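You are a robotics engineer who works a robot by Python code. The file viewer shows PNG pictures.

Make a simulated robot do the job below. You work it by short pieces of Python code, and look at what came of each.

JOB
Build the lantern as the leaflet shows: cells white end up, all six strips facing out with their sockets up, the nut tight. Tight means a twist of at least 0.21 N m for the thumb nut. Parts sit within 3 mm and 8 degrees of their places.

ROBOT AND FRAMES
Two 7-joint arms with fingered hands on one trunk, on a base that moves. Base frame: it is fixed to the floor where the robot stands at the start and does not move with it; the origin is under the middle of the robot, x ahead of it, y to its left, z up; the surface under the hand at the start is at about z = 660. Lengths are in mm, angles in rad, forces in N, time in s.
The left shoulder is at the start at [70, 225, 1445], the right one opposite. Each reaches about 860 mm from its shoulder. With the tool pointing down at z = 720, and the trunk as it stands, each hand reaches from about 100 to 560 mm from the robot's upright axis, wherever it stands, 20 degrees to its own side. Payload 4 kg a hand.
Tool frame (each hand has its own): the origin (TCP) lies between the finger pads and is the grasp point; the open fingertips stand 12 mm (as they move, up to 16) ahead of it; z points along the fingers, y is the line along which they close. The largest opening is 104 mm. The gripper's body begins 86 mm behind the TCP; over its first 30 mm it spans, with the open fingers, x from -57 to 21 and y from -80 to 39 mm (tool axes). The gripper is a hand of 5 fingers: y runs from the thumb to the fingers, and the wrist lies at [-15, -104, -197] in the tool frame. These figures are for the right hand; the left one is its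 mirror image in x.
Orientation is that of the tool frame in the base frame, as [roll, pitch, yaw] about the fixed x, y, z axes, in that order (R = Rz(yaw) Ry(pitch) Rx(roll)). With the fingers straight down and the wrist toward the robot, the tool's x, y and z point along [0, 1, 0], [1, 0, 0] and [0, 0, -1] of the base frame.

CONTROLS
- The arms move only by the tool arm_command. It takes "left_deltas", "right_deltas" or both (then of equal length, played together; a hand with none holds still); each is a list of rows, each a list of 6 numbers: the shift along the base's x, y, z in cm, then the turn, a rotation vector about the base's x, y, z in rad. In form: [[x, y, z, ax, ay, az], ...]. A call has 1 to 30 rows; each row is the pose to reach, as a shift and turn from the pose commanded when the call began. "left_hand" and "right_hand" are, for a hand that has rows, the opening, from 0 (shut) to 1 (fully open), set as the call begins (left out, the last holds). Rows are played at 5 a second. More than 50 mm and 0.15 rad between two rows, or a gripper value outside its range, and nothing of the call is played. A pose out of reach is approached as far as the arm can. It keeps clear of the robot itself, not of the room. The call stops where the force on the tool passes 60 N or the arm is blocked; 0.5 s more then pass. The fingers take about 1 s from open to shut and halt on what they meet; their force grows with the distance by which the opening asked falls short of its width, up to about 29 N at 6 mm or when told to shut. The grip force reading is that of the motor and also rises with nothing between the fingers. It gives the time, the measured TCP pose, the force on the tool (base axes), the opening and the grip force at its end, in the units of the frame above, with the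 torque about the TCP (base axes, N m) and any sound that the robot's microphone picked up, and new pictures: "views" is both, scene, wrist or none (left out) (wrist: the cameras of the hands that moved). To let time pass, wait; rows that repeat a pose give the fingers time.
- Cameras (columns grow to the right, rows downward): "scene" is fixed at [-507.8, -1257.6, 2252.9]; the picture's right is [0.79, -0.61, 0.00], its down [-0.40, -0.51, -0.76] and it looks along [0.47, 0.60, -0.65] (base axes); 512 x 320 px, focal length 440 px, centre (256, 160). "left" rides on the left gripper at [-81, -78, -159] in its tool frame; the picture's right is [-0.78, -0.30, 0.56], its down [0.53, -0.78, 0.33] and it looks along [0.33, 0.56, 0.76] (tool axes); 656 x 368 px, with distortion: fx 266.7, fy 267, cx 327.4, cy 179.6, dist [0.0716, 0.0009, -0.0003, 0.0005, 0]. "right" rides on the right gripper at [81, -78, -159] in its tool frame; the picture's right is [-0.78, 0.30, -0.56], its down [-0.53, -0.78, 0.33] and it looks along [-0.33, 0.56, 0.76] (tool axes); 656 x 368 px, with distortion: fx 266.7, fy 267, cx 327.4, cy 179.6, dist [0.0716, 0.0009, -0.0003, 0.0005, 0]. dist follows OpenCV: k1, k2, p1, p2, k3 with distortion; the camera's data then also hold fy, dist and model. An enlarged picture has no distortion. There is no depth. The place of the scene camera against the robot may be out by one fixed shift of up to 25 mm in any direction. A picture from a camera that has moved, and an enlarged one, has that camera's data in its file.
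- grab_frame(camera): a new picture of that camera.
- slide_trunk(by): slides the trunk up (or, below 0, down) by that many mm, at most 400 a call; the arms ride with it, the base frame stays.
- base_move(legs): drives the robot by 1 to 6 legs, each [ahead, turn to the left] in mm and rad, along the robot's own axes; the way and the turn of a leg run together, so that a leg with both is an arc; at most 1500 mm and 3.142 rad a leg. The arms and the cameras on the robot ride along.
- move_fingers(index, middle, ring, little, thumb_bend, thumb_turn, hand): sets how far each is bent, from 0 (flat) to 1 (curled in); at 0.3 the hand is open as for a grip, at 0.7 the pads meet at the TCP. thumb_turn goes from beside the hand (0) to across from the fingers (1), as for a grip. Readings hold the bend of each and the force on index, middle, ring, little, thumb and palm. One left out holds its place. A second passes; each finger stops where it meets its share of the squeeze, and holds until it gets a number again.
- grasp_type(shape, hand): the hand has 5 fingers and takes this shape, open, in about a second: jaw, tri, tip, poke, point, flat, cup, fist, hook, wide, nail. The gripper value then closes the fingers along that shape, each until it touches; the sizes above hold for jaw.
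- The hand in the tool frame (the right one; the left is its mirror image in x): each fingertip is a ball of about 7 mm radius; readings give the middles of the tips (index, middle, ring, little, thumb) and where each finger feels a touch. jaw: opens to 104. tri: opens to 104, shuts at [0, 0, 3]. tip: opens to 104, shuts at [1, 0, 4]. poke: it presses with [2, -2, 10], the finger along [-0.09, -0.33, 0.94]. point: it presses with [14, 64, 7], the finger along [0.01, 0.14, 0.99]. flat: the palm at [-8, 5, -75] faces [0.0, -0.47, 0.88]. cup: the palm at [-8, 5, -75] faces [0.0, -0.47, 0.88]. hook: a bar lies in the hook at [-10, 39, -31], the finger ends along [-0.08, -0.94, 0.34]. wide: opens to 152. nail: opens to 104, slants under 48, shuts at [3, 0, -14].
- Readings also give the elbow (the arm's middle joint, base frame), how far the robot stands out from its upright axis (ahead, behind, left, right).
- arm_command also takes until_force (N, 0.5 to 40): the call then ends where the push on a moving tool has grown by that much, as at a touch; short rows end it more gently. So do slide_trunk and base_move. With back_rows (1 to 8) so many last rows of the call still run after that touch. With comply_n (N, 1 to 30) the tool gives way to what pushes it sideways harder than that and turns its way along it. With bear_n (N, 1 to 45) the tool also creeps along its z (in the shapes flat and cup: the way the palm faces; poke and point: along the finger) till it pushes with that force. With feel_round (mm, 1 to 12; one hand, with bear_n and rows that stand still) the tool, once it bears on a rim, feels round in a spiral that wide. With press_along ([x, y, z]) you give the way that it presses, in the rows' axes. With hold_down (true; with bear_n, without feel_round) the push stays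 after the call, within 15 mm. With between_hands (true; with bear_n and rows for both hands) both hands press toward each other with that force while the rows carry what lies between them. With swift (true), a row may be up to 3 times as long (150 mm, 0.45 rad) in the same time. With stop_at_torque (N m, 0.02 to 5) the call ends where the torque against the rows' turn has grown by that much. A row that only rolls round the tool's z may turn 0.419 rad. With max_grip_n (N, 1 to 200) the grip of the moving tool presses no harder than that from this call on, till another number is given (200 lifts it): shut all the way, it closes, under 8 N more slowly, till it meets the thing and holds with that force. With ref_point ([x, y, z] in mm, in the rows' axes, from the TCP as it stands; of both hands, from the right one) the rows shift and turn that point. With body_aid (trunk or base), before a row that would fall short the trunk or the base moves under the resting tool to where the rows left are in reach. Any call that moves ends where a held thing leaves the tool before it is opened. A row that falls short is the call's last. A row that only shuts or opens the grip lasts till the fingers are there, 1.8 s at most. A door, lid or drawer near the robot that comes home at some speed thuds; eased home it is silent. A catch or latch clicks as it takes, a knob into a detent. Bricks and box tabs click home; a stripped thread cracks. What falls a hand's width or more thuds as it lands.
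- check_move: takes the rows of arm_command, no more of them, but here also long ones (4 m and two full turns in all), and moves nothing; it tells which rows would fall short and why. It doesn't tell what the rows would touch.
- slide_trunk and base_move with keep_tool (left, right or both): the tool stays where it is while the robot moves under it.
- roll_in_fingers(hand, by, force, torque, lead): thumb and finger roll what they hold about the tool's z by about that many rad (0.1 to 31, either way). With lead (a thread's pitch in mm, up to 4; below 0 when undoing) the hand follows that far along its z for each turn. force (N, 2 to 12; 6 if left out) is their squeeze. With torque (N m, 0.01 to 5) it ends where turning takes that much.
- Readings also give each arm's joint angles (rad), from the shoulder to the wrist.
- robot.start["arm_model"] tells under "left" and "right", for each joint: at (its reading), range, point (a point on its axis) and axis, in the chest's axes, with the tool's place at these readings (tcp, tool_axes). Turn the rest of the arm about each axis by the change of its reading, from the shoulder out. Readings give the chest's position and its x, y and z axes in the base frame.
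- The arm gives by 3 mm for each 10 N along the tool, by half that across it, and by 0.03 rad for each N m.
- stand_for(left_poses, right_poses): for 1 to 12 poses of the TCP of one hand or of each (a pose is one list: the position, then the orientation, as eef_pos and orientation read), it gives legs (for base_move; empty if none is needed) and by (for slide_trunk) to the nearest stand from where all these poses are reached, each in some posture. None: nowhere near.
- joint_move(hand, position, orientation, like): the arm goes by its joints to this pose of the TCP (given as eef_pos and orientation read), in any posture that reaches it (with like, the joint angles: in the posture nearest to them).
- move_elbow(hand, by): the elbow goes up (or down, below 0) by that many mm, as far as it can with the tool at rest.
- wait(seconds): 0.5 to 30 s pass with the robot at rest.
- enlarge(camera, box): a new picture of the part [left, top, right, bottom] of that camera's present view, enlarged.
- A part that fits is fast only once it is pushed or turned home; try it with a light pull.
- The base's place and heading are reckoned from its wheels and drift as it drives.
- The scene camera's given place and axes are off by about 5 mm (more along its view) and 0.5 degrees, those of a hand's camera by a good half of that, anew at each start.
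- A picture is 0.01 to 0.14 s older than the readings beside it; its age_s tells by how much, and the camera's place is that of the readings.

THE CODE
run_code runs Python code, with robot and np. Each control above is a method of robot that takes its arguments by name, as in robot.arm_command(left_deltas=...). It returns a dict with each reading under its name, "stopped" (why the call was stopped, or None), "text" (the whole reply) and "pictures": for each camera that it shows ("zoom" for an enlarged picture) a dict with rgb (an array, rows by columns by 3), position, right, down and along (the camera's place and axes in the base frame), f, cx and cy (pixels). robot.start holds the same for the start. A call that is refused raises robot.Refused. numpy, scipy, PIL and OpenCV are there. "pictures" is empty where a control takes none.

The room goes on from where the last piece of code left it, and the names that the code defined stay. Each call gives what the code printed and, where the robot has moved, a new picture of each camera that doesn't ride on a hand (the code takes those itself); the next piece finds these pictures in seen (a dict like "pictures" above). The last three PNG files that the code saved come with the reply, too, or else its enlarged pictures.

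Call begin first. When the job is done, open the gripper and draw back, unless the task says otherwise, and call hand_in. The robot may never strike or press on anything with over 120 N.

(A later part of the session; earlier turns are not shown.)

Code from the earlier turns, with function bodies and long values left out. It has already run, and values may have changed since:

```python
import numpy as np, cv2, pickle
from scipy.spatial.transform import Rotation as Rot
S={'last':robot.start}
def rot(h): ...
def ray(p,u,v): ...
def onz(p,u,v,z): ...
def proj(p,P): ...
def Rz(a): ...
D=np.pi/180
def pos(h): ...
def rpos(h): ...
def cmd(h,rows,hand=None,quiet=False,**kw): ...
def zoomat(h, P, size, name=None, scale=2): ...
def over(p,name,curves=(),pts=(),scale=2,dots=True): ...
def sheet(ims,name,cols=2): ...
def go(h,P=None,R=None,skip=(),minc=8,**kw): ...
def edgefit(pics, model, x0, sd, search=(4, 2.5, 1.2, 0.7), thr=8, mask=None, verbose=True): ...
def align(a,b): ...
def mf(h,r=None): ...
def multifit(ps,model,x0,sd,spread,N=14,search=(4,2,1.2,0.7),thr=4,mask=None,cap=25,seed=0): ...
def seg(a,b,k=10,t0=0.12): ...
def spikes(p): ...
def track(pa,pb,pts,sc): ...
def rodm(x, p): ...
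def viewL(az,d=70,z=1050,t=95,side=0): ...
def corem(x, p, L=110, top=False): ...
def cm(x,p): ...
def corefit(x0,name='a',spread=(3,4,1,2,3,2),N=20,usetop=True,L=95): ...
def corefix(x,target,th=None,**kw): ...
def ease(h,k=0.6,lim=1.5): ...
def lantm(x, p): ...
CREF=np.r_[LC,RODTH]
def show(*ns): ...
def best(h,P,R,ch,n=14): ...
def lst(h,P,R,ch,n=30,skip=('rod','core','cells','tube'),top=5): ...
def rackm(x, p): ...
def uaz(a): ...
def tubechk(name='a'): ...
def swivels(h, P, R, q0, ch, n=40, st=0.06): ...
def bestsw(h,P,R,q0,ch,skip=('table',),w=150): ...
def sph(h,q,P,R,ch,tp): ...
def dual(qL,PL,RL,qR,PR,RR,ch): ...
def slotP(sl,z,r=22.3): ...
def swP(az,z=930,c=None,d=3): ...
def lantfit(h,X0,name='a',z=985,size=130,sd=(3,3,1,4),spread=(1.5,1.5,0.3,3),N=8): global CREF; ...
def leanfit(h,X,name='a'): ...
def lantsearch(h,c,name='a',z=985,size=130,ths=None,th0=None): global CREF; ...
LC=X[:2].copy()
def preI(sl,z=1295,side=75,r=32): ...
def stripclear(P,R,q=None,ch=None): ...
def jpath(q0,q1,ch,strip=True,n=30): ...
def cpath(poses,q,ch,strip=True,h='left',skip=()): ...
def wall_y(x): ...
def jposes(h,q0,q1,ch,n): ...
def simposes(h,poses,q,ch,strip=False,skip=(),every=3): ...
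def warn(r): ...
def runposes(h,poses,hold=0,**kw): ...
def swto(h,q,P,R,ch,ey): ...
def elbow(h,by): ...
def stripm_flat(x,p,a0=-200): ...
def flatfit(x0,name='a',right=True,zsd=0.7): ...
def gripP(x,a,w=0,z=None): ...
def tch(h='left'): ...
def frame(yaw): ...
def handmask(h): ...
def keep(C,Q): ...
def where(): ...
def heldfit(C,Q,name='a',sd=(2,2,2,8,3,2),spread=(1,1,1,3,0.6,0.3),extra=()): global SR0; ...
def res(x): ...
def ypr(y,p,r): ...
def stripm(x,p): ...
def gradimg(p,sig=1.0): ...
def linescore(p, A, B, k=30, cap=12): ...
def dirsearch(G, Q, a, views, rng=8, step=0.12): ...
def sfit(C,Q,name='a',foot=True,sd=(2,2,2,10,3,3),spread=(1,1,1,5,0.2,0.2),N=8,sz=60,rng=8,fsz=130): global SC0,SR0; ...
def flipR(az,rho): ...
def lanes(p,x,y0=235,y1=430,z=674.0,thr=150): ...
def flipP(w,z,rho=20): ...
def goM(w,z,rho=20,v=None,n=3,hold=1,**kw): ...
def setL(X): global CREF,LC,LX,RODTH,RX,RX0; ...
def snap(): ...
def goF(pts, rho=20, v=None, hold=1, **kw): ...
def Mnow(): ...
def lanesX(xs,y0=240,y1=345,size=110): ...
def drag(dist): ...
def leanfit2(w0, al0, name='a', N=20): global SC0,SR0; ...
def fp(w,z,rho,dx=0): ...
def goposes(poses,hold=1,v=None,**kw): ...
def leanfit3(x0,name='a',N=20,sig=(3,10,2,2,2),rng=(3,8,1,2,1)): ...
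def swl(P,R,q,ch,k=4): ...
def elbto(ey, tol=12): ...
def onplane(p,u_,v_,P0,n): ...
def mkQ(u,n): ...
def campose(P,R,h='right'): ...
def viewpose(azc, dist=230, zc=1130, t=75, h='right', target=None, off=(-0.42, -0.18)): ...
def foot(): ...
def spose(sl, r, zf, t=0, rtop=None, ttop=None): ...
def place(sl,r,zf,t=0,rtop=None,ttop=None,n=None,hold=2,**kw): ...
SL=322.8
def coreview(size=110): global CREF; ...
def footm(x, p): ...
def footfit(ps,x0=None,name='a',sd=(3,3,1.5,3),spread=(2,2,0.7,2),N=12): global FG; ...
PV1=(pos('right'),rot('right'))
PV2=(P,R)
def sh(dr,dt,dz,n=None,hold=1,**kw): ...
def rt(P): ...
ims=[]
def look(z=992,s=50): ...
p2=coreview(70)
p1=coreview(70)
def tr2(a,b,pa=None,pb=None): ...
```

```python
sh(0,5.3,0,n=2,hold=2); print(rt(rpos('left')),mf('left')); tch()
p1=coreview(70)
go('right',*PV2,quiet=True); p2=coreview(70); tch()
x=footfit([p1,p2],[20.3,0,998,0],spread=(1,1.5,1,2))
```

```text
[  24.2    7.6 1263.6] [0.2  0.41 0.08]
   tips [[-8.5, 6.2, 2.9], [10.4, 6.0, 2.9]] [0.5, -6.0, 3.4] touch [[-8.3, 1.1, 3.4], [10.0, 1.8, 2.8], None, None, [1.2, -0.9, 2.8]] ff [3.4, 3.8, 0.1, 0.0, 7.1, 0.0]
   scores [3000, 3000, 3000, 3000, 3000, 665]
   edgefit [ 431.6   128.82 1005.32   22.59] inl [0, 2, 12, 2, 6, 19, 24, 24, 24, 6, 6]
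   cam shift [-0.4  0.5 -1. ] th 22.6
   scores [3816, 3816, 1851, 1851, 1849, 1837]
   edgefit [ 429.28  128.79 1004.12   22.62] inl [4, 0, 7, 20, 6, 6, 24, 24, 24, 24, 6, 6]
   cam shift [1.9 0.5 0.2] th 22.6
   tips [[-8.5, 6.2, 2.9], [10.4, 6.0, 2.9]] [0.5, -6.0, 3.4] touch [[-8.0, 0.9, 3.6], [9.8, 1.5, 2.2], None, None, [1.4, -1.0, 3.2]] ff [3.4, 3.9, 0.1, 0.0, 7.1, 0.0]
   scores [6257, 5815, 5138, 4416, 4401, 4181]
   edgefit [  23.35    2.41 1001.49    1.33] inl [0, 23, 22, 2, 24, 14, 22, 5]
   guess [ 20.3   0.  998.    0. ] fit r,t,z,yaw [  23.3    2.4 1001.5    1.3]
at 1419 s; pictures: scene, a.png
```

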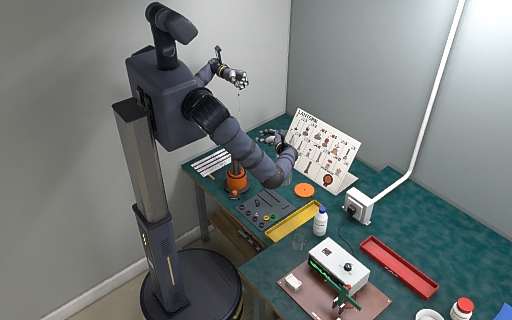

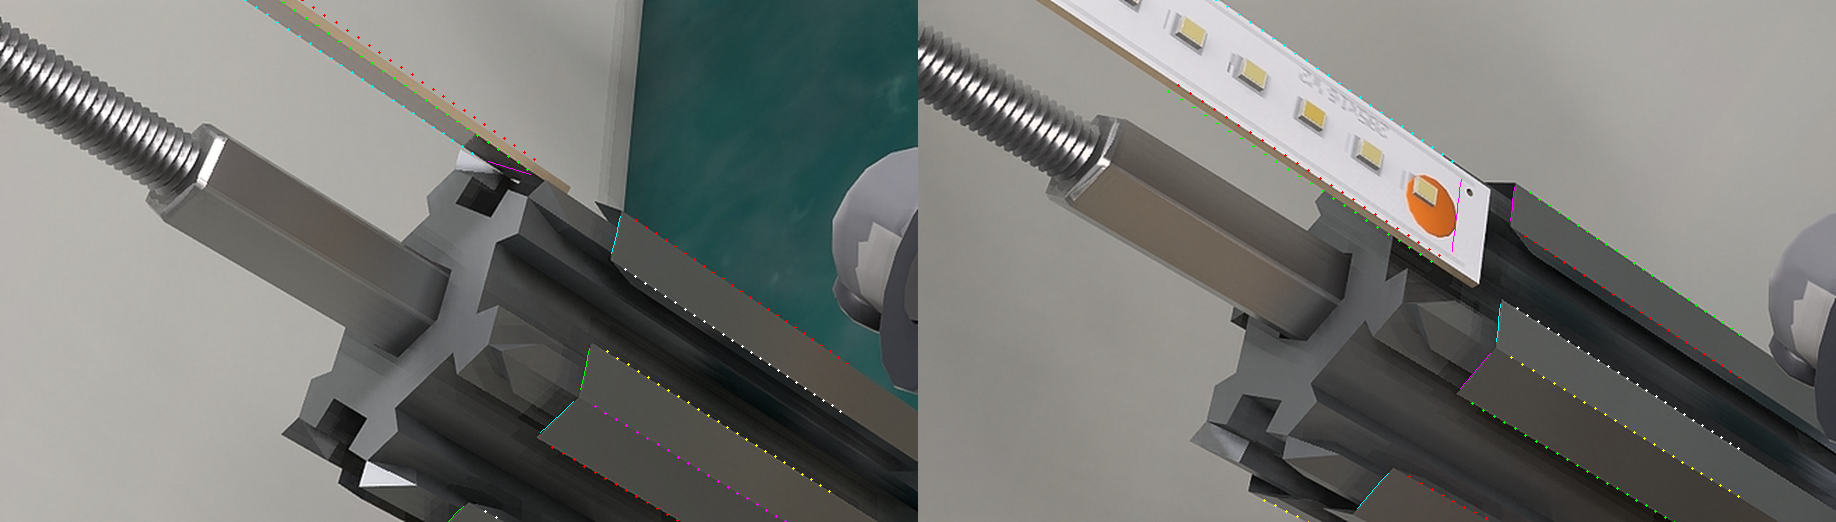

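```python
print('foot near corner',tr2((571,186),(1479,283)), 'back corner',tr2((567,193),(1475,287)))
print(rt(onz(p2,(1490-918)/1.4,188/1.4,997.3)),rt(onz(p2,(1479-918)/1.4,283/1.4,997.3)))
print('near lip top inner corner',rt(onz(p2,(1501-918)/1.4,301/1.4,992)),'far lip',rt(onz(p2,(1510-918)/1.4,222/1.4,992)),rt(onz(p2,(1514-918)/1.4,185/1.4,992)))
```

```text
foot near corner (array([ 23.3,  -5.7, 996.3]), 0.1) back corner (array([ 22.3,  -5.6, 996.1]), 0.3)
[ 24.4   8.8 997.3] [ 24.6  -6.9 997.3]
near lip top inner corner [ 23.1  -6.1 992. ] far lip [ 23.1   6.9 992. ] [ 23.   13.4 992. ]
at 1419 s; pictures: none, as the robot has not moved
```

```python
sh(0,-2.3,4,n=2,hold=1); sh(-5,0,0,n=2,hold=2); print(rt(rpos('left')),mf('left')); tch()
p2=coreview(70)
go('right',*PV1,quiet=True); p1=coreview(70); tch()
sheet([over(p,None,p['md'],scale=1.4) for p in (p1,p2)],'a')
```

```text
[  20.1    4.6 1266.8] [ 0.14 -0.02 -0.36]
   tips [[-8.5, 6.2, 2.9], [10.4, 6.0, 2.9]] [0.5, -6.0, 3.4] touch [[-8.3, 0.5, 2.7], [10.1, 0.9, 2.7], None, None, [1.5, -0.9, 2.9]] ff [3.3, 3.9, 0.0, 0.0, 7.1, 0.0]
   scores [3906, 3889, 3852, 1801, 1767, 1711]
   edgefit [ 430.36  128.6  1004.35   22.78] inl [5, 1, 8, 21, 6, 6, 24, 24, 24, 24, 6, 6]
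   cam shift [ 0.8  0.7 -0.1] th 22.8
   scores [3132, 3131, 3131, 3130, 3130, 2765]
   edgefit [ 431.64  127.14 1004.46   22.59] inl [0, 3, 13, 3, 6, 20, 24, 24, 24, 6, 6]
   cam shift [-0.4  2.2 -0.2] th 22.6
   tips [[-8.5, 6.2, 2.9], [10.4, 6.0, 2.9]] [0.5, -6.0, 3.4] touch [[-8.0, 1.1, 2.9], [9.9, 1.2, 3.7], None, None, [0.9, -0.4, 2.5]] ff [3.3, 3.8, 0.1, 0.0, 7.2, 0.1]
at 1424 s; pictures: scene, a.png
```

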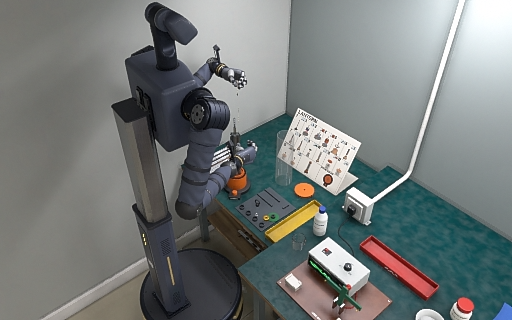

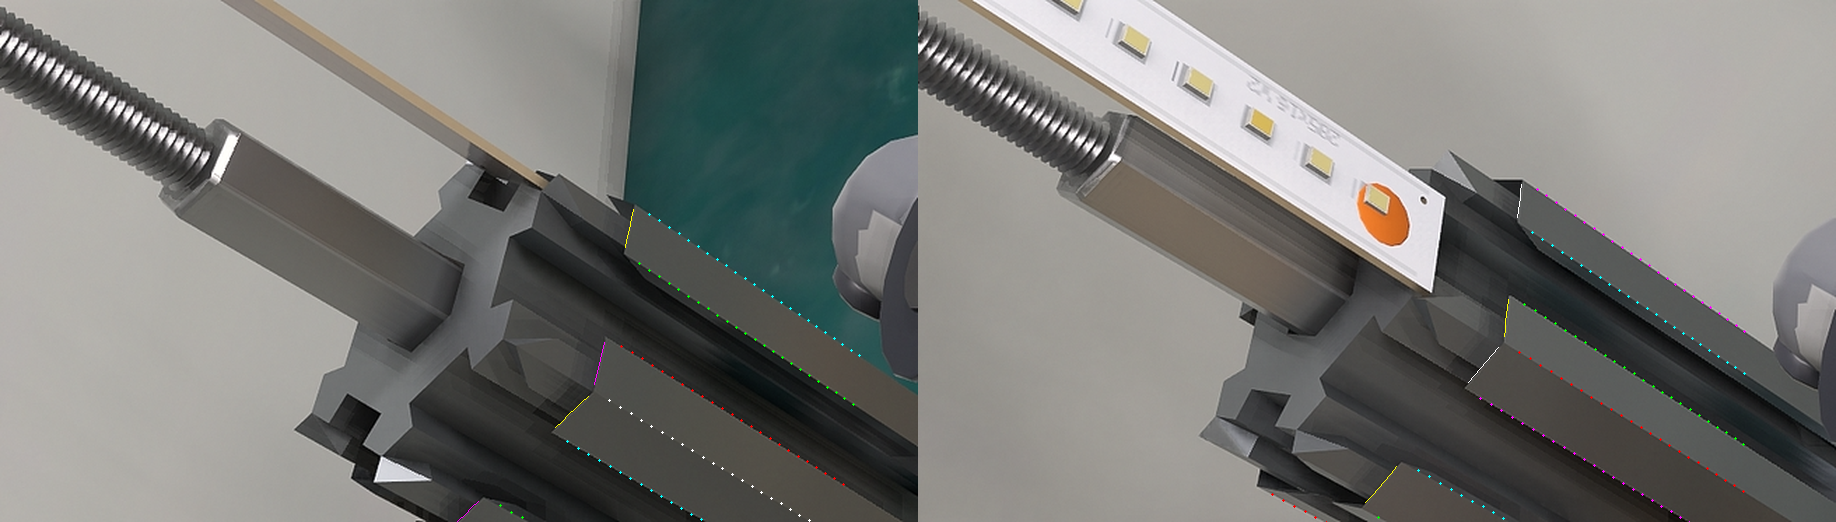

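```python
print(rt(onz(p2,(1445-918)/1.4,198/1.4,1000)),rt(onz(p2,(1433-918)/1.4,293/1.4,1000)))
ims=[]
go('right',*PV2,quiet=True)
sh(0,0,-30,n=10,hold=3,until_force=3.0); print(rt(rpos('left')),mf('left')); tch(); look(985,70)
sheet(ims,'a')
```

```text
[  17.    9. 1000.] [  17.5   -7.  1000. ]
[  18.3    5.6 1237.7] [ 0.15  0.04 -0.31]
   tips [[-8.8, 5.2, 2.7], [10.4, 6.0, 2.9]] [1.8, -5.9, 2.6] touch [[-9.1, 1.5, 3.5], [10.4, 2.7, 2.2], None, None, [1.1, -1.3, 3.1]] ff [4.0, 4.0, 0.0, 0.0, 7.7, 0.0]
at 1429 s; pictures: scene, a.png
```

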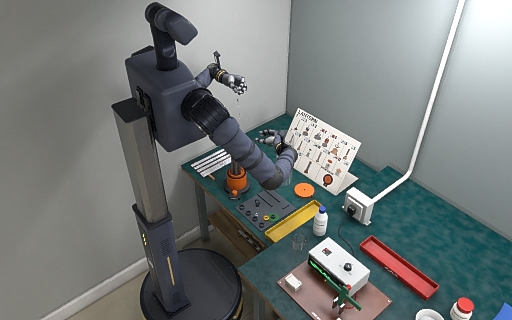

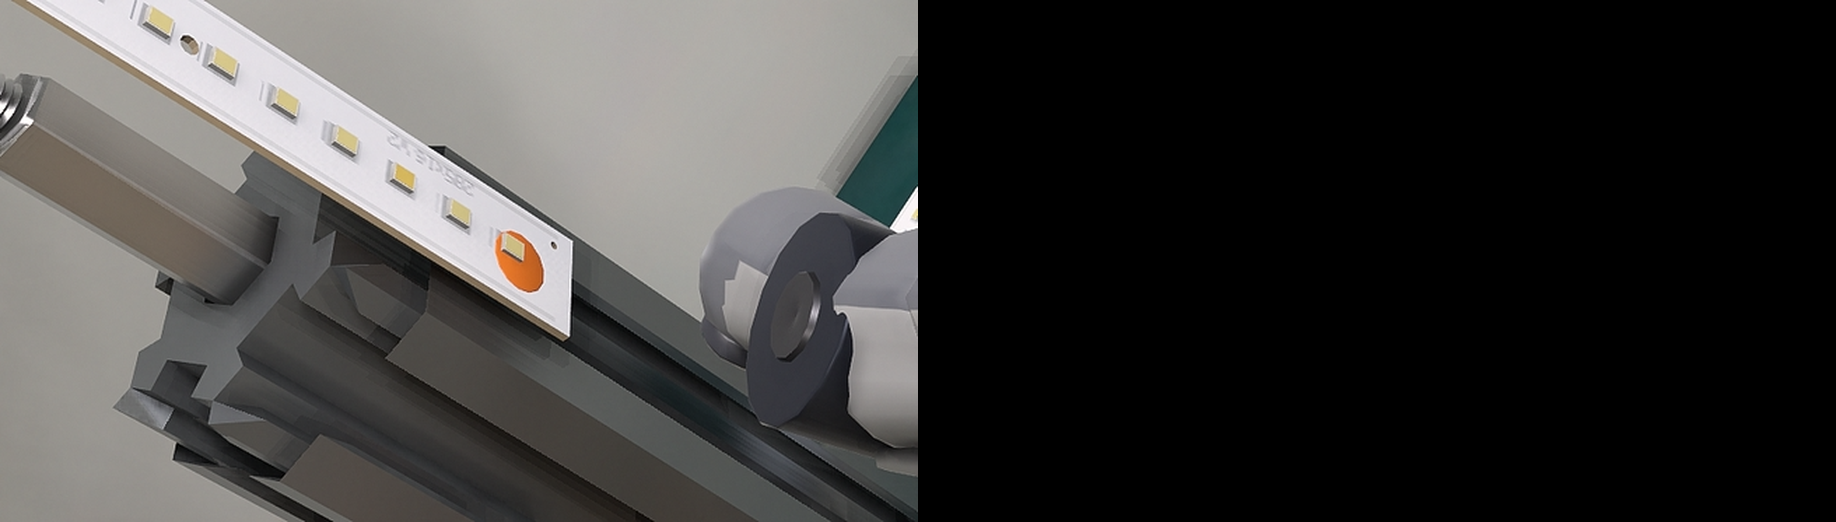

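```python
sh(0,0,33,n=6,hold=2); print(rt(rpos('left')),mf('left')); tch()
p2=coreview(70); z=zoomat('right',np.r_[LC+20*uaz(262.8)[:2],997],32); 
go('right',*PV1,quiet=True); p1=coreview(70); tch()
z1=zoomat('right',np.r_[LC+20*uaz(240)[:2],997],32)
sheet([over(p,None,scale=1.4) for p in (z,z1)],'b')
sheet([over(p,None,p['md'],scale=1.4) for p in (p1,p2)],'a')
```

```text
[  18.6    5.2 1270.3] [-0.15  0.03  0.25]
   tips [[-7.9, 6.5, 4.2], [8.6, 6.9, 3.8]] [1.8, -5.9, 2.6] touch [[-8.3, 1.0, 3.0], [9.8, 1.9, 2.6], None, None, [1.6, -1.0, 3.3]] ff [4.0, 3.5, 0.0, 0.0, 7.5, 0.0]
   scores [3907, 3907, 3906, 3906, 1788, 1742]
   edgefit [ 431.01  128.81 1004.33   22.58] inl [5, 1, 9, 21, 6, 6, 24, 24, 24, 24, 6, 6]
   cam shift [ 0.2  0.5 -0. ] th 22.6
   scores [3035, 3035, 3035, 3035, 3034, 2720]
   edgefit [ 432.32  128.22 1003.35   22.59] inl [0, 2, 12, 2, 6, 19, 24, 24, 24, 6, 6]
   cam shift [-1.1  1.1  1. ] th 22.6
   tips [[-7.9, 6.5, 4.2], [8.6, 6.9, 3.8]] [1.8, -5.9, 2.6] touch [[-7.4, 1.4, 2.8], [9.9, 1.7, 2.0], None, None, [0.9, -0.5, 2.5]] ff [4.1, 3.5, 0.0, 0.0, 7.4, 0.0]
at 1433 s; pictures: scene, b.png, a.png
```

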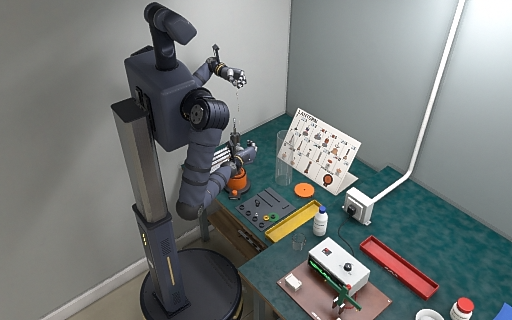

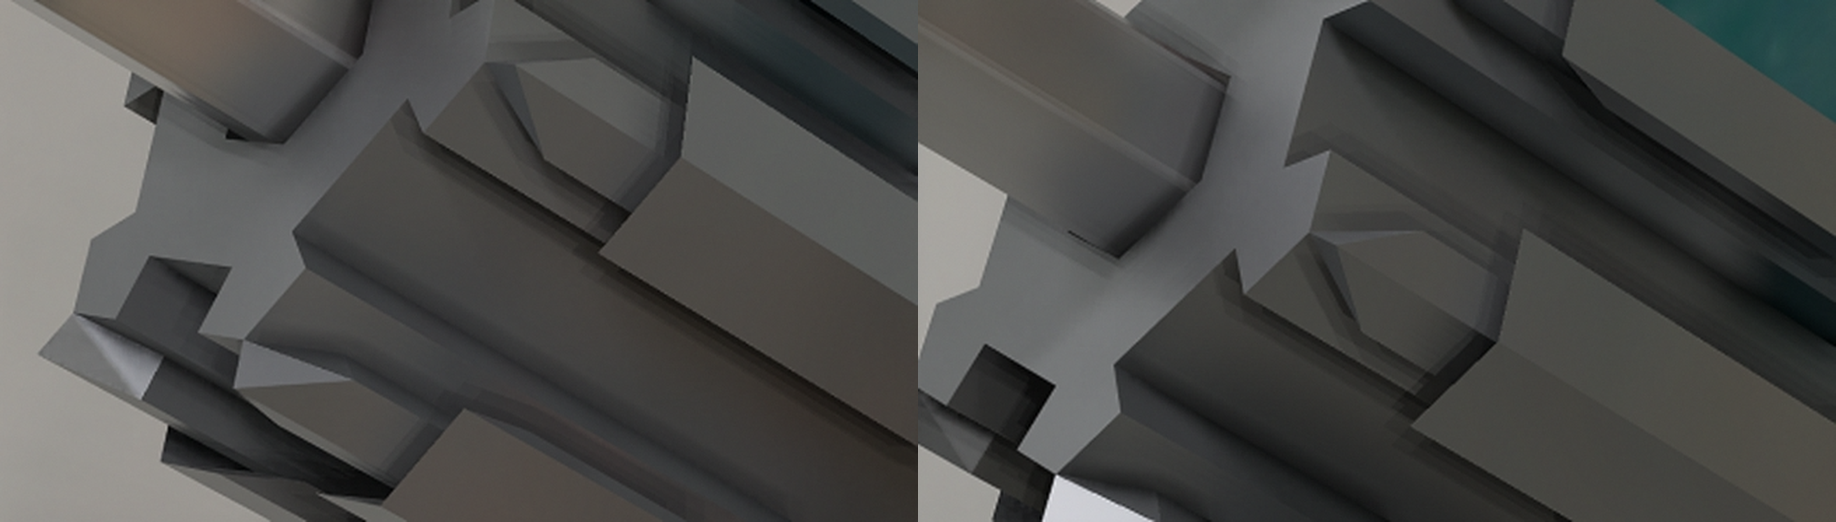

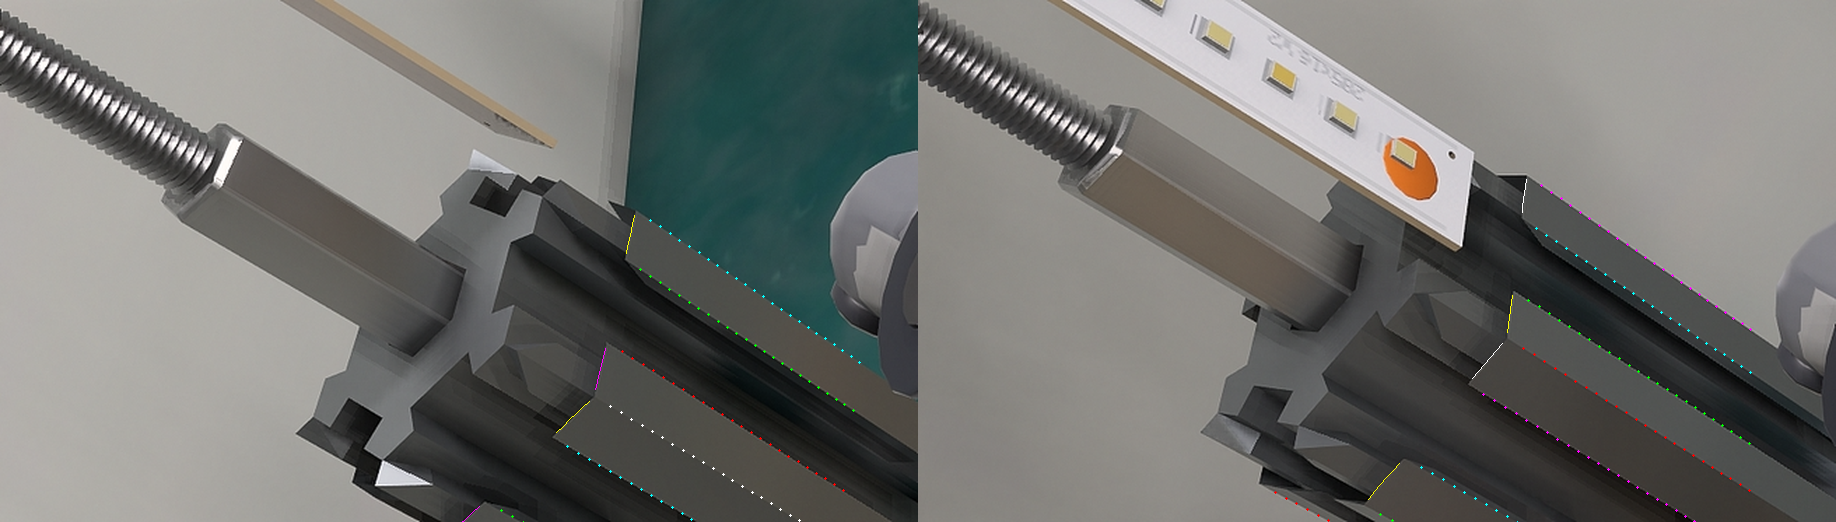

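```python
print('foot near corner',tr2((557,144),(1462,247)))
import cv2
STH=1.15
def footm(x,p):
    n0=uaz(SL); F=np.r_[LC,x[2]]+n0*x[0]+uaz(SL+90)*x[1]; u=FG-F; u/=np.linalg.norm(u); Q=mkQ(u,uaz(SL+x[3])); u,v,n=Q.T
    d0=p['position']-(np.r_[LC,1010]+n0*25); fr=(d0@n0)>0; side=np.sign(d0@np.cross(n0,[0,0,1])); tf=0 if fr else STH
    f=lambda a,w,t: F+u*a+v*w-n*t
    return [seg(f(1,8*side,0),f(40,8*side,0),24,0.02),seg(f(1,8*side,STH),f(40,8*side,STH),24,0.02),seg(f(1,-8*side,tf),f(40,-8*side,tf),24,0.02),seg(f(0,-8,tf),f(0,8,tf),14),seg(f(0,8*side,0),f(0,8*side,STH),4)]
def shiftsearch(p,lines,rng,cap=70,wts=None):
    im=cv2.GaussianBlur(p['rgb'].astype(np.float32),(0,0),1.0); gx=cv2.Sobel(im,cv2.CV_32F,1,0)/4; gy=cv2.Sobel(im,cv2.CV_32F,0,1)/4; H,W=im.shape[:2]
    pxmm=p['f']/np.linalg.norm(lines[0].mean(0)-p['position']); R_=int(rng*pxmm); sc=np.zeros((2*R_+1,2*R_+1),np.float32); pad=R_+400
    for i,c in enumerate(lines):
        uv=np.atleast_2d(proj(p,c)); t=uv[-1]-uv[0]; t/=np.linalg.norm(t); n=np.array([-t[1],t[0]])
        G=np.linalg.norm(gx*n[0]+gy*n[1],axis=-1)-0.7*np.linalg.norm(gx*t[0]+gy*t[1],axis=-1); G=np.sqrt(np.clip(G,0,cap)); G=np.pad(G,pad)
        for a,b in np.round(uv).astype(int): sc+=(1 if wts is None else wts[i])*G[b+pad-R_:b+pad+R_+1,a+pad-R_:a+pad+R_+1]
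    k=np.unravel_index(sc.argmax(),sc.shape); return np.array([k[1]-R_,k[0]-R_],float),float(sc.max())
def foot2(ps,x0,name='a',rng=10):
    global FG
    FG=where()[0]; F0=np.r_[LC,x0[2]]+uaz(SL)*x0[0]+uaz(SL+90)*x0[1]; A=np.zeros((3,3)); b=np.zeros(3)
    for p in ps:
        d,s=shiftsearch(p,footm([*x0[:3],0],p),rng,wts=[1,1,1,2,2]); uv=np.array(proj(p,F0))+d; o,r_=ray(p,*uv); r_=r_/np.linalg.norm(r_); M=np.eye(3)-np.outer(r_,r_); A+=M; b+=M@o
    A+=np.diag([1,1,1])*1e-3; b+=F0*1e-3
    F=np.linalg.solve(A,b); x=np.r_[rt(F),0]; print('   coarse',x)
    x=edgefit(ps,footm,x,(1,1,1,3),search=(0.9,0.5),thr=8)
    if name: sheet([over(p,None,footm(x,p)+p['md'],scale=1.4) for p in ps],name)
    print('   FOOT r,t,z,yaw',x.round(1),'TCP',rt(rpos('left'))); return x
x=foot2([p1,p2],[22,0,1004])
```

```text
foot near corner (array([  25.7,   -6.9, 1003.8]), 0.7)
   coarse [  25.9    0.8 1004.3    0. ]
   edgefit [  25.84    0.84 1003.79    1.28] inl [23, 24, 22, 14, 0, 24, 24, 23, 14, 4]
   FOOT r,t,z,yaw [  25.8    0.8 1003.8    1.3] TCP [  16.9    4.4 1270.7]
at 1433 s; pictures: a.png
```

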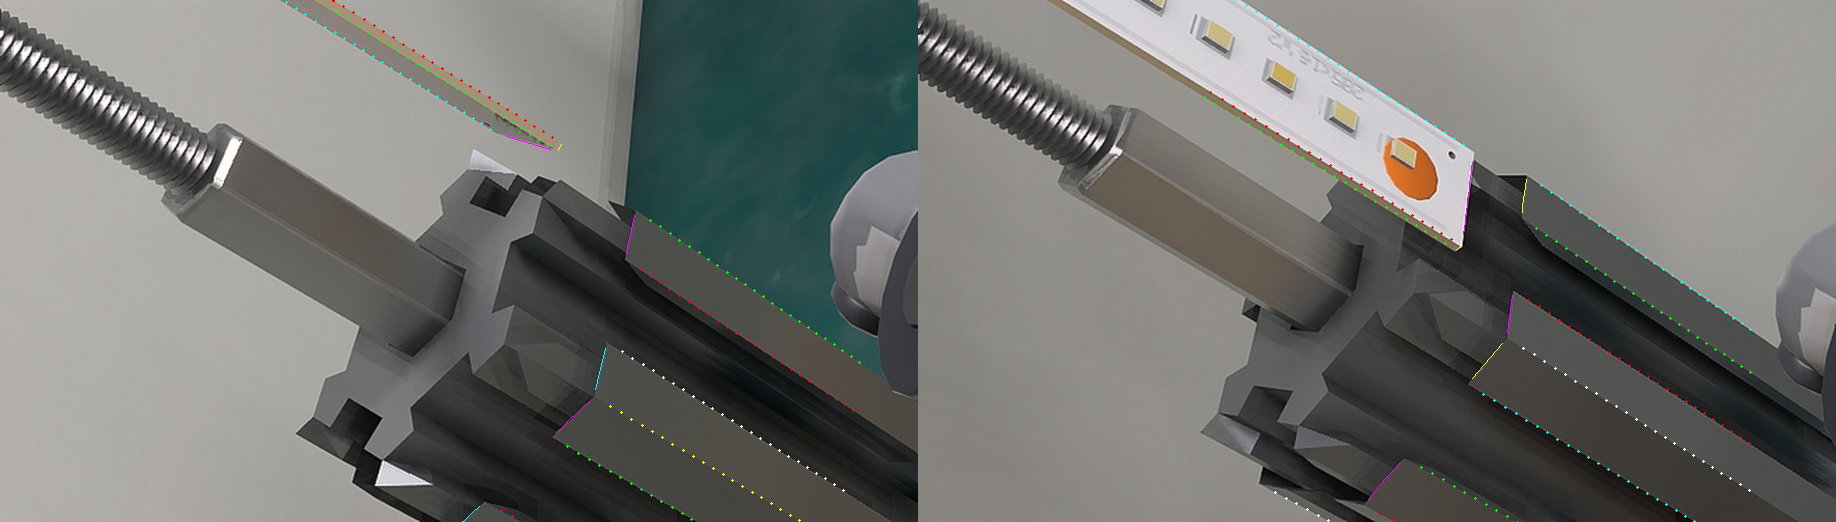

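```python
def rtz(r,t,z): return np.r_[LC,z]+uaz(SL)*r+uaz(SL+90)*t
def top_now(): return pos('left')+rot('left')@np.array([0,0.8,3.6])
def aim(x,r,t,z,rtop,ttop=0,dyaw=0,n=3,hold=2,**kw):
    # x: the foot as measured now; move so that it comes to (r,t,z) with the pinch at (rtop,ttop)
    T0=top_now(); F0=rtz(*x[:3]); L=np.linalg.norm(T0-F0); F1=rtz(r,t,z); T1=rtz(rtop,ttop,z+np.sqrt(L*L-(rtop-r)**2-(ttop-t)**2))
    M=Rz(dyaw*D)@align((T0-F0)/L,(T1-F1)/L); rv=Rot.from_matrix(M).as_rotvec(); P0=pos('left'); P1=T1+M@(P0-T0)
    n=max(n,int(np.ceil(np.linalg.norm(P1-P0)/8)))
    rows=[[float(a) for a in np.r_[(P1-P0)*k/n/10,rv*k/n]] for k in range(1,n+1)]
    r_=cmd('left',rows+[rows[-1]]*hold,quiet=True,**kw); warn(r_); return r_
def ff(): print('    ff',S['last']['left_finger forces'],'F',mf('left'),'top',rt(top_now()))
aim(x,23.5,0,1000,26,0,-1); ff()
p1=coreview(70); ims=[over(p1,None,scale=1.4)]
sh(-5.5,0,0,n=2,hold=2); ff()
p1=coreview(70); ims+=[over(p1,None,scale=1.4)]
sheet(ims,'a')
```

```text
ff [4.0, 3.6, 0.0, 0.0, 7.5, 0.0] F [-0.13 -0.09 -0.17] top [  25.9    0.2 1266.8]
   scores [2890, 2890, 2890, 2642, 2630, 584]
   edgefit [ 431.17  128.61 1003.48   22.43] inl [0, 0, 11, 1, 6, 18, 24, 24, 24, 6, 6]
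   cam shift [0.  0.7 0.8] th 22.4
    ff [4.0, 3.5, 0.1, 0.1, 7.4, 0.0] F [-0.42 -0.39  0.1 ] top [  20.4    0.1 1266.8]
   scores [2917, 2917, 2917, 2917, 2602, 575]
   edgefit [ 431.13  128.45 1003.6    22.44] inl [0, 0, 11, 1, 6, 18, 24, 24, 24, 6, 6]
   cam shift [0.1 0.9 0.7] th 22.4
at 1435 s; pictures: scene, a.png
```

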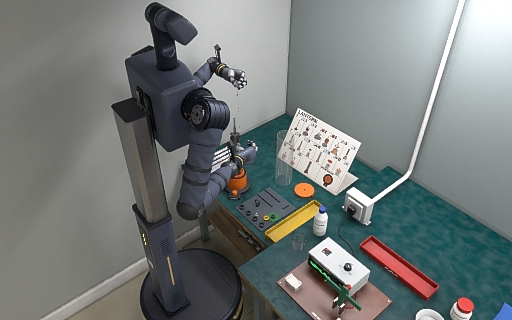

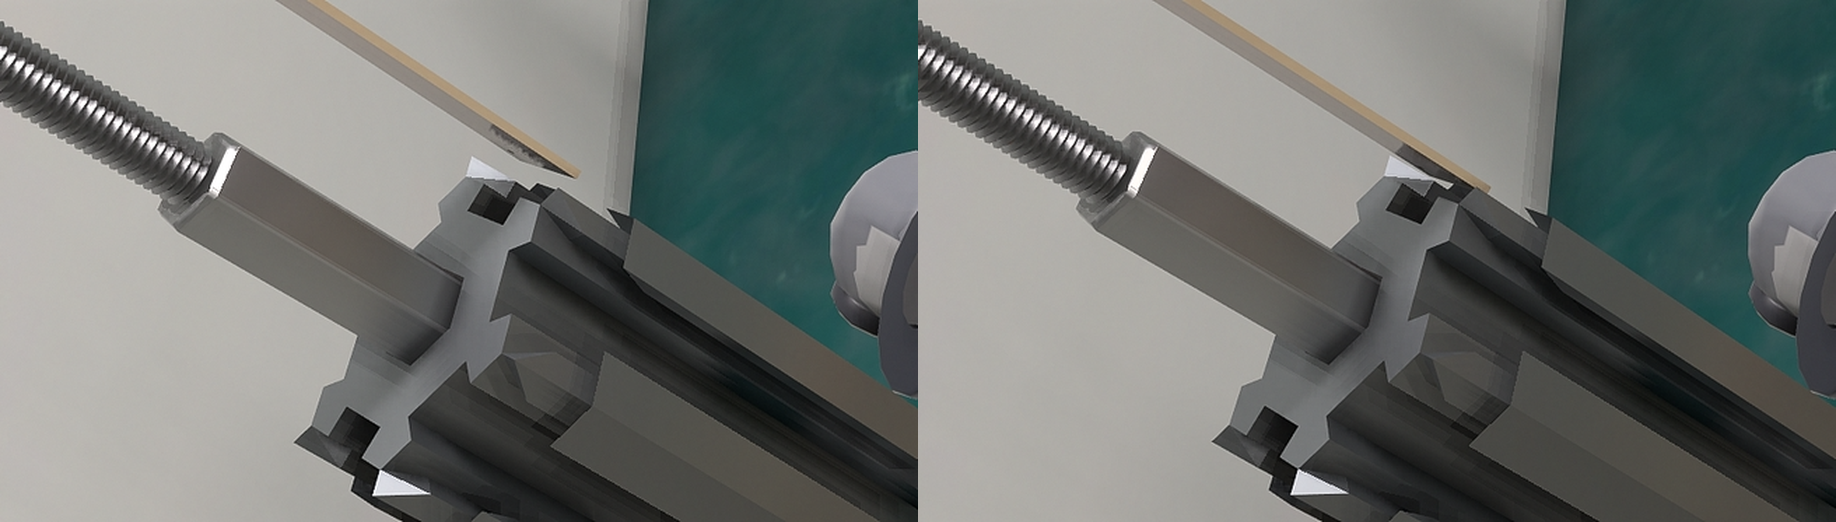

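```python
go('right',*PV2,quiet=True); p2=coreview(70); ff()
x=foot2([p1,p2],[22,0,1000],rng=6)
```

```text
scores [3848, 3848, 3847, 1775, 1750, 1750]
   edgefit [ 430.25  128.74 1003.53   22.73] inl [4, 0, 8, 20, 6, 6, 24, 24, 24, 24, 6, 6]
   cam shift [0.9 0.6 0.8] th 22.7
    ff [3.9, 3.4, 0.0, 0.0, 7.5, 0.0] F [-0.6 -0.3 -0.2] top [  20.4    0.1 1266.8]
   coarse [  22.6   -1.8 1001.2    0. ]
   edgefit [  22.5    -2.01 1000.8     0.56] inl [24, 24, 24, 11, 4, 24, 24, 24, 14, 4]
   FOOT r,t,z,yaw [  22.5   -2.  1000.8    0.6] TCP [  19.1    3.1 1267. ]
at 1437 s; pictures: scene, a.png
```

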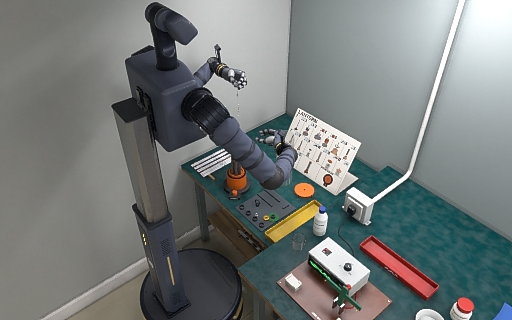

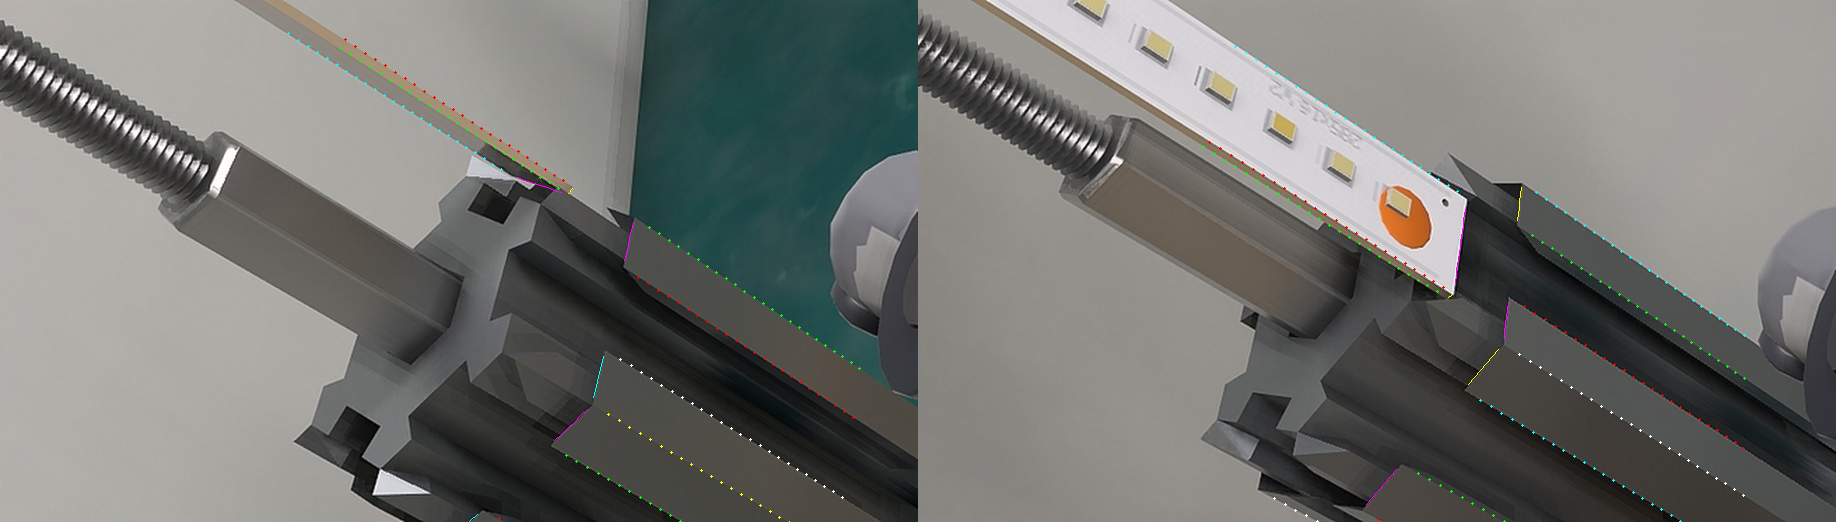

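```python
sh(-1,2,0.5,n=2,hold=2); ff()
p2=coreview(70); go('right',*PV1,quiet=True); p1=coreview(70); ff()
x=foot2([p1,p2],[20,0,1001],rng=4)
```

```text
ff [3.9, 3.4, 0.0, 0.0, 7.3, 0.0] F [0.22 0.14 0.18] top [  19.4    2.1 1267.4]
   scores [3855, 3855, 3855, 1830, 1825, 1825]
   edgefit [ 430.28  129.59 1004.08   22.58] inl [4, 0, 8, 20, 6, 6, 24, 24, 24, 24, 6, 6]
   cam shift [ 0.9 -0.3  0.2] th 22.6
   scores [2934, 2934, 2933, 2933, 2649, 589]
   edgefit [ 431.52  128.95 1004.14   22.62] inl [0, 1, 12, 2, 6, 19, 24, 24, 24, 6, 6]
   cam shift [-0.3  0.4  0.2] th 22.6
    ff [3.9, 4.0, 0.0, 0.0, 7.7, 0.0] F [ 0.6  0.1 -0.1] top [  19.4    2.1 1267.4]
   coarse [  22.9   -2.7 1001.6    0. ]
   edgefit [  23.1    -2.25 1000.37    0.95] inl [3, 9, 0, 9, 0, 24, 23, 23, 2, 1]
   FOOT r,t,z,yaw [  23.1   -2.3 1000.4    1. ] TCP [  18.1    5.6 1268.1]
at 1441 s; pictures: scene, a.png
```

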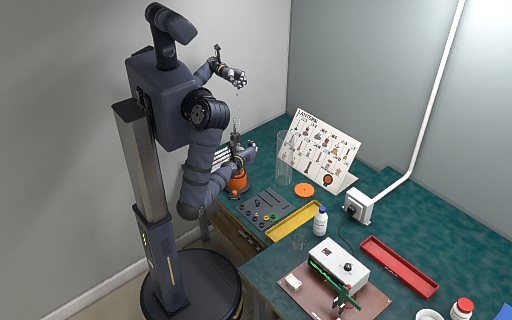

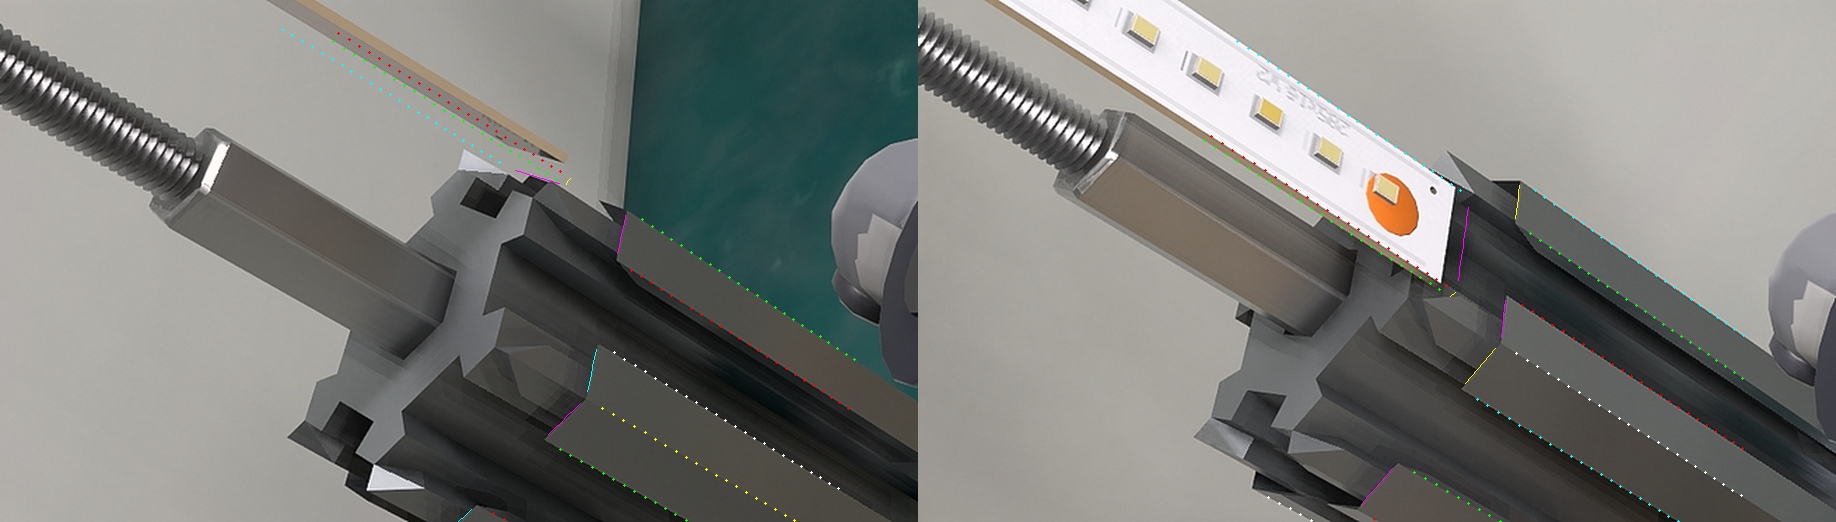

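```python
DZ=1266.8-1000.8
def foot1(p,x0,rng=9,name=None):
    global FG
    FG=top_now(); zf=top_now()[2]-DZ; F0=rtz(x0[0],x0[1],zf)
    d,s=shiftsearch(p,footm([x0[0],x0[1],zf,0],p),rng,wts=[1,1,1,2,2]); uv=np.array(proj(p,F0))+d; x=np.r_[rt(onz(p,*uv,zf)),0]
    x=edgefit([p],footm,x,(1,1,0.02,2),search=(0.9,0.5),thr=8,verbose=False)
    ims.append(over(p,None,footm(x,p),scale=1.4)); print('   foot',x.round(1),'score %.0f'%s,'top',rt(top_now()),S['last']['left_finger forces']); return x
def cv(size=70):
    global CREF
    CREF=np.r_[LX[0],LX[1],LX[3]]
    p=dict(zoomat('right',np.r_[LC+8*uaz(SL)[:2],1003],size))
    md=lambda x,p: corem(np.r_[x[0],x[1],x[2]-250,0,0,x[3],27.03,5.95],p,L=60,top=True)
    import io,contextlib
    with contextlib.redirect_stdout(io.StringIO()): X=multifit([p],md,LX,(2,2,1.5,0.5),(1.5,1.5,0.8,0.2),N=6,search=(2.5,1.5,0.8,0.5),thr=5)
    d=np.array(LX[:3])-X[:3]; p['position']=np.array(p['position'])+d; p['md']=md(np.r_[LX[:3],X[3]],p)
    if np.linalg.norm(d)>3.5: print('   cam shift!',d.round(1))
    return p
ims=[]
foot1(p2,[21,0]); x=foot1(p1,[24,0])
sheet(ims,'a')
```

```text
foot [  21.    -0.2 1001.4    0.2] score 847 top [  19.4    2.1 1267.4] [3.9, 4.0, 0.0, 0.0, 7.7, 0.0]
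   foot [  25.6    0.  1001.4    0.7] score 548 top [  19.4    2.1 1267.4] [3.9, 4.0, 0.0, 0.0, 7.7, 0.0]
at 1441 s; pictures: a.png
```

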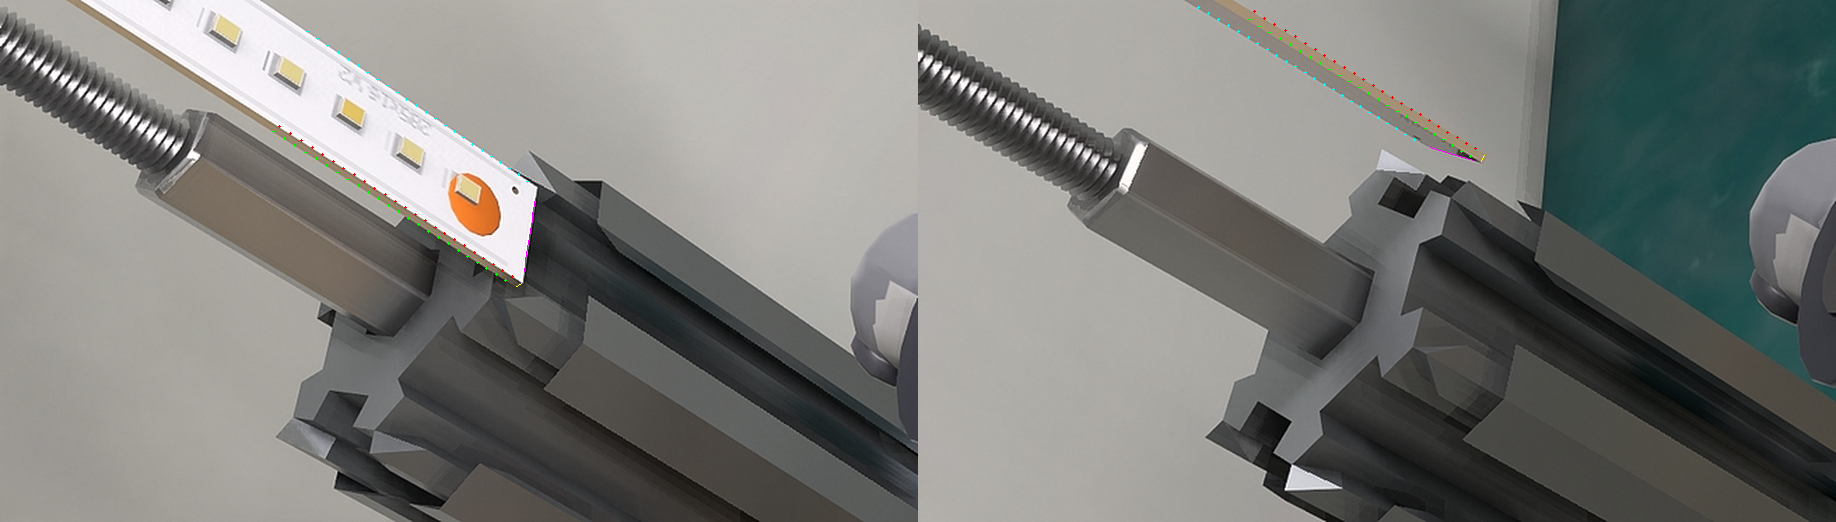

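```python
ims=[]
aim(x,18.3,0,1001.6,24,0,0,n=2,hold=1); x=foot1(cv(),[20,0],rng=6)
if x[0]<20.6:
    sh(-2,0,-14,n=4,hold=1,until_force=3.0); ff(); ims.append(over(cv(),None,scale=1.4))
sheet(ims,'a')
```

```text
foot [  20.9    0.7 1001.7    0.7] score 516 top [  24.1    0.  1267.7] [3.9, 3.9, 0.1, 0.0, 7.7, 0.0]
at 1442 s; pictures: scene, a.png
```

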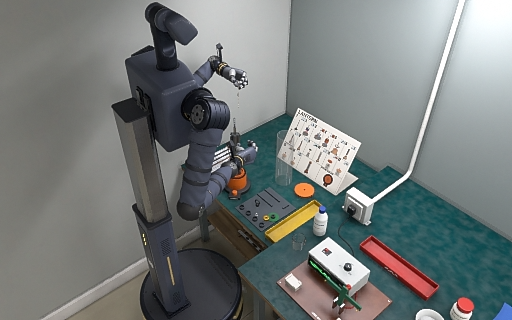

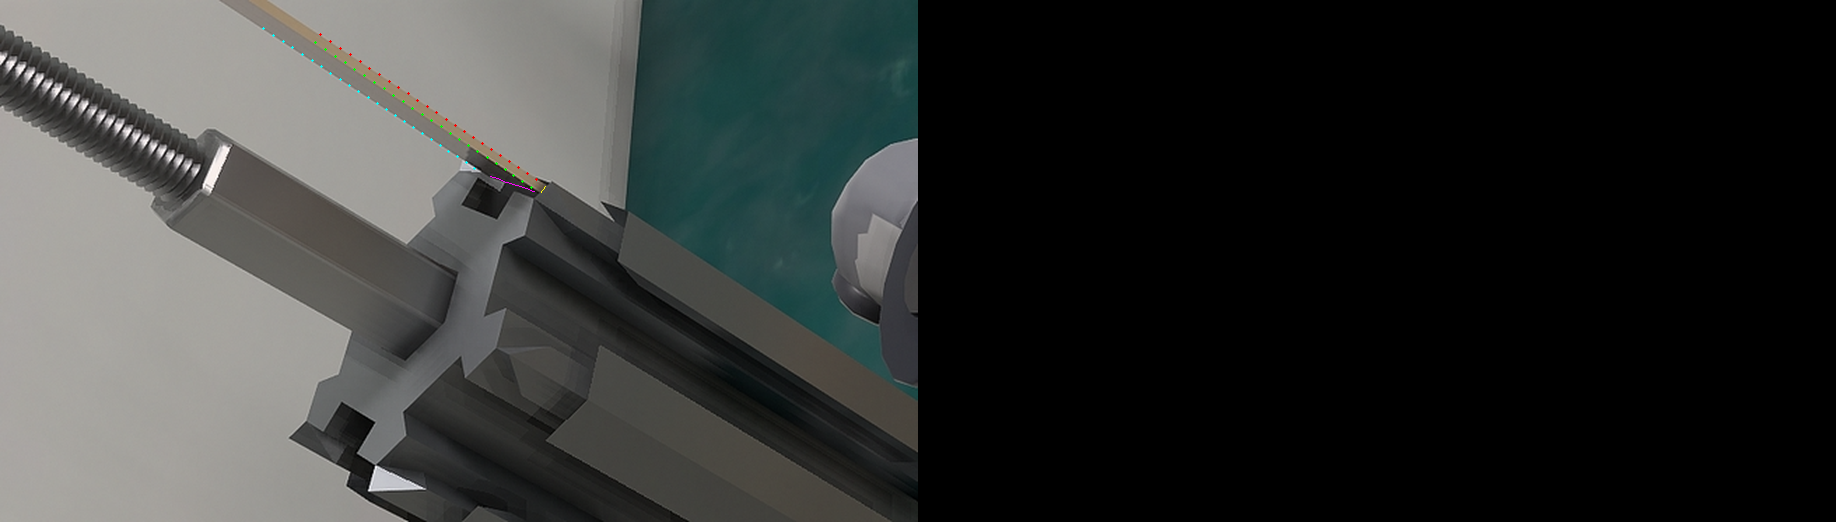

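```python
def shp(pts,hold=1,**kw):
    rows=[[float(a) for a in np.r_[(uaz(SL)*a+uaz(SL+90)*b+[0,0,c])/10,0,0,0]] for a,b,c in pts]
    r=cmd('left',rows+[rows[-1]]*hold,quiet=True,**kw); warn(r); return r
ims=[]
shp([(-2.5,-0.5,-1),(-3.3,-0.5,-5),(-4,-0.5,-9),(-4.5,-0.5,-13),(-4.5,-0.5,-17)],until_force=3.0); ff(); ims.append(over(cv(),None,scale=1.4))
go('right',*PV2,quiet=True); ims.append(over(cv(),None,scale=1.4)); ff()
sheet(ims,'a')
```

```text
ff [3.1, 4.3, 0.0, 0.1, 7.4, 0.1] F [ 0.7 -0.7 -0.2] top [  19.8   -0.3 1250.7]
    ff [3.4, 4.6, 0.0, 0.1, 7.9, 0.0] F [ 0.1 -0.4  0. ] top [  19.8   -0.3 1250.7]
at 1446 s; pictures: scene, a.png
```

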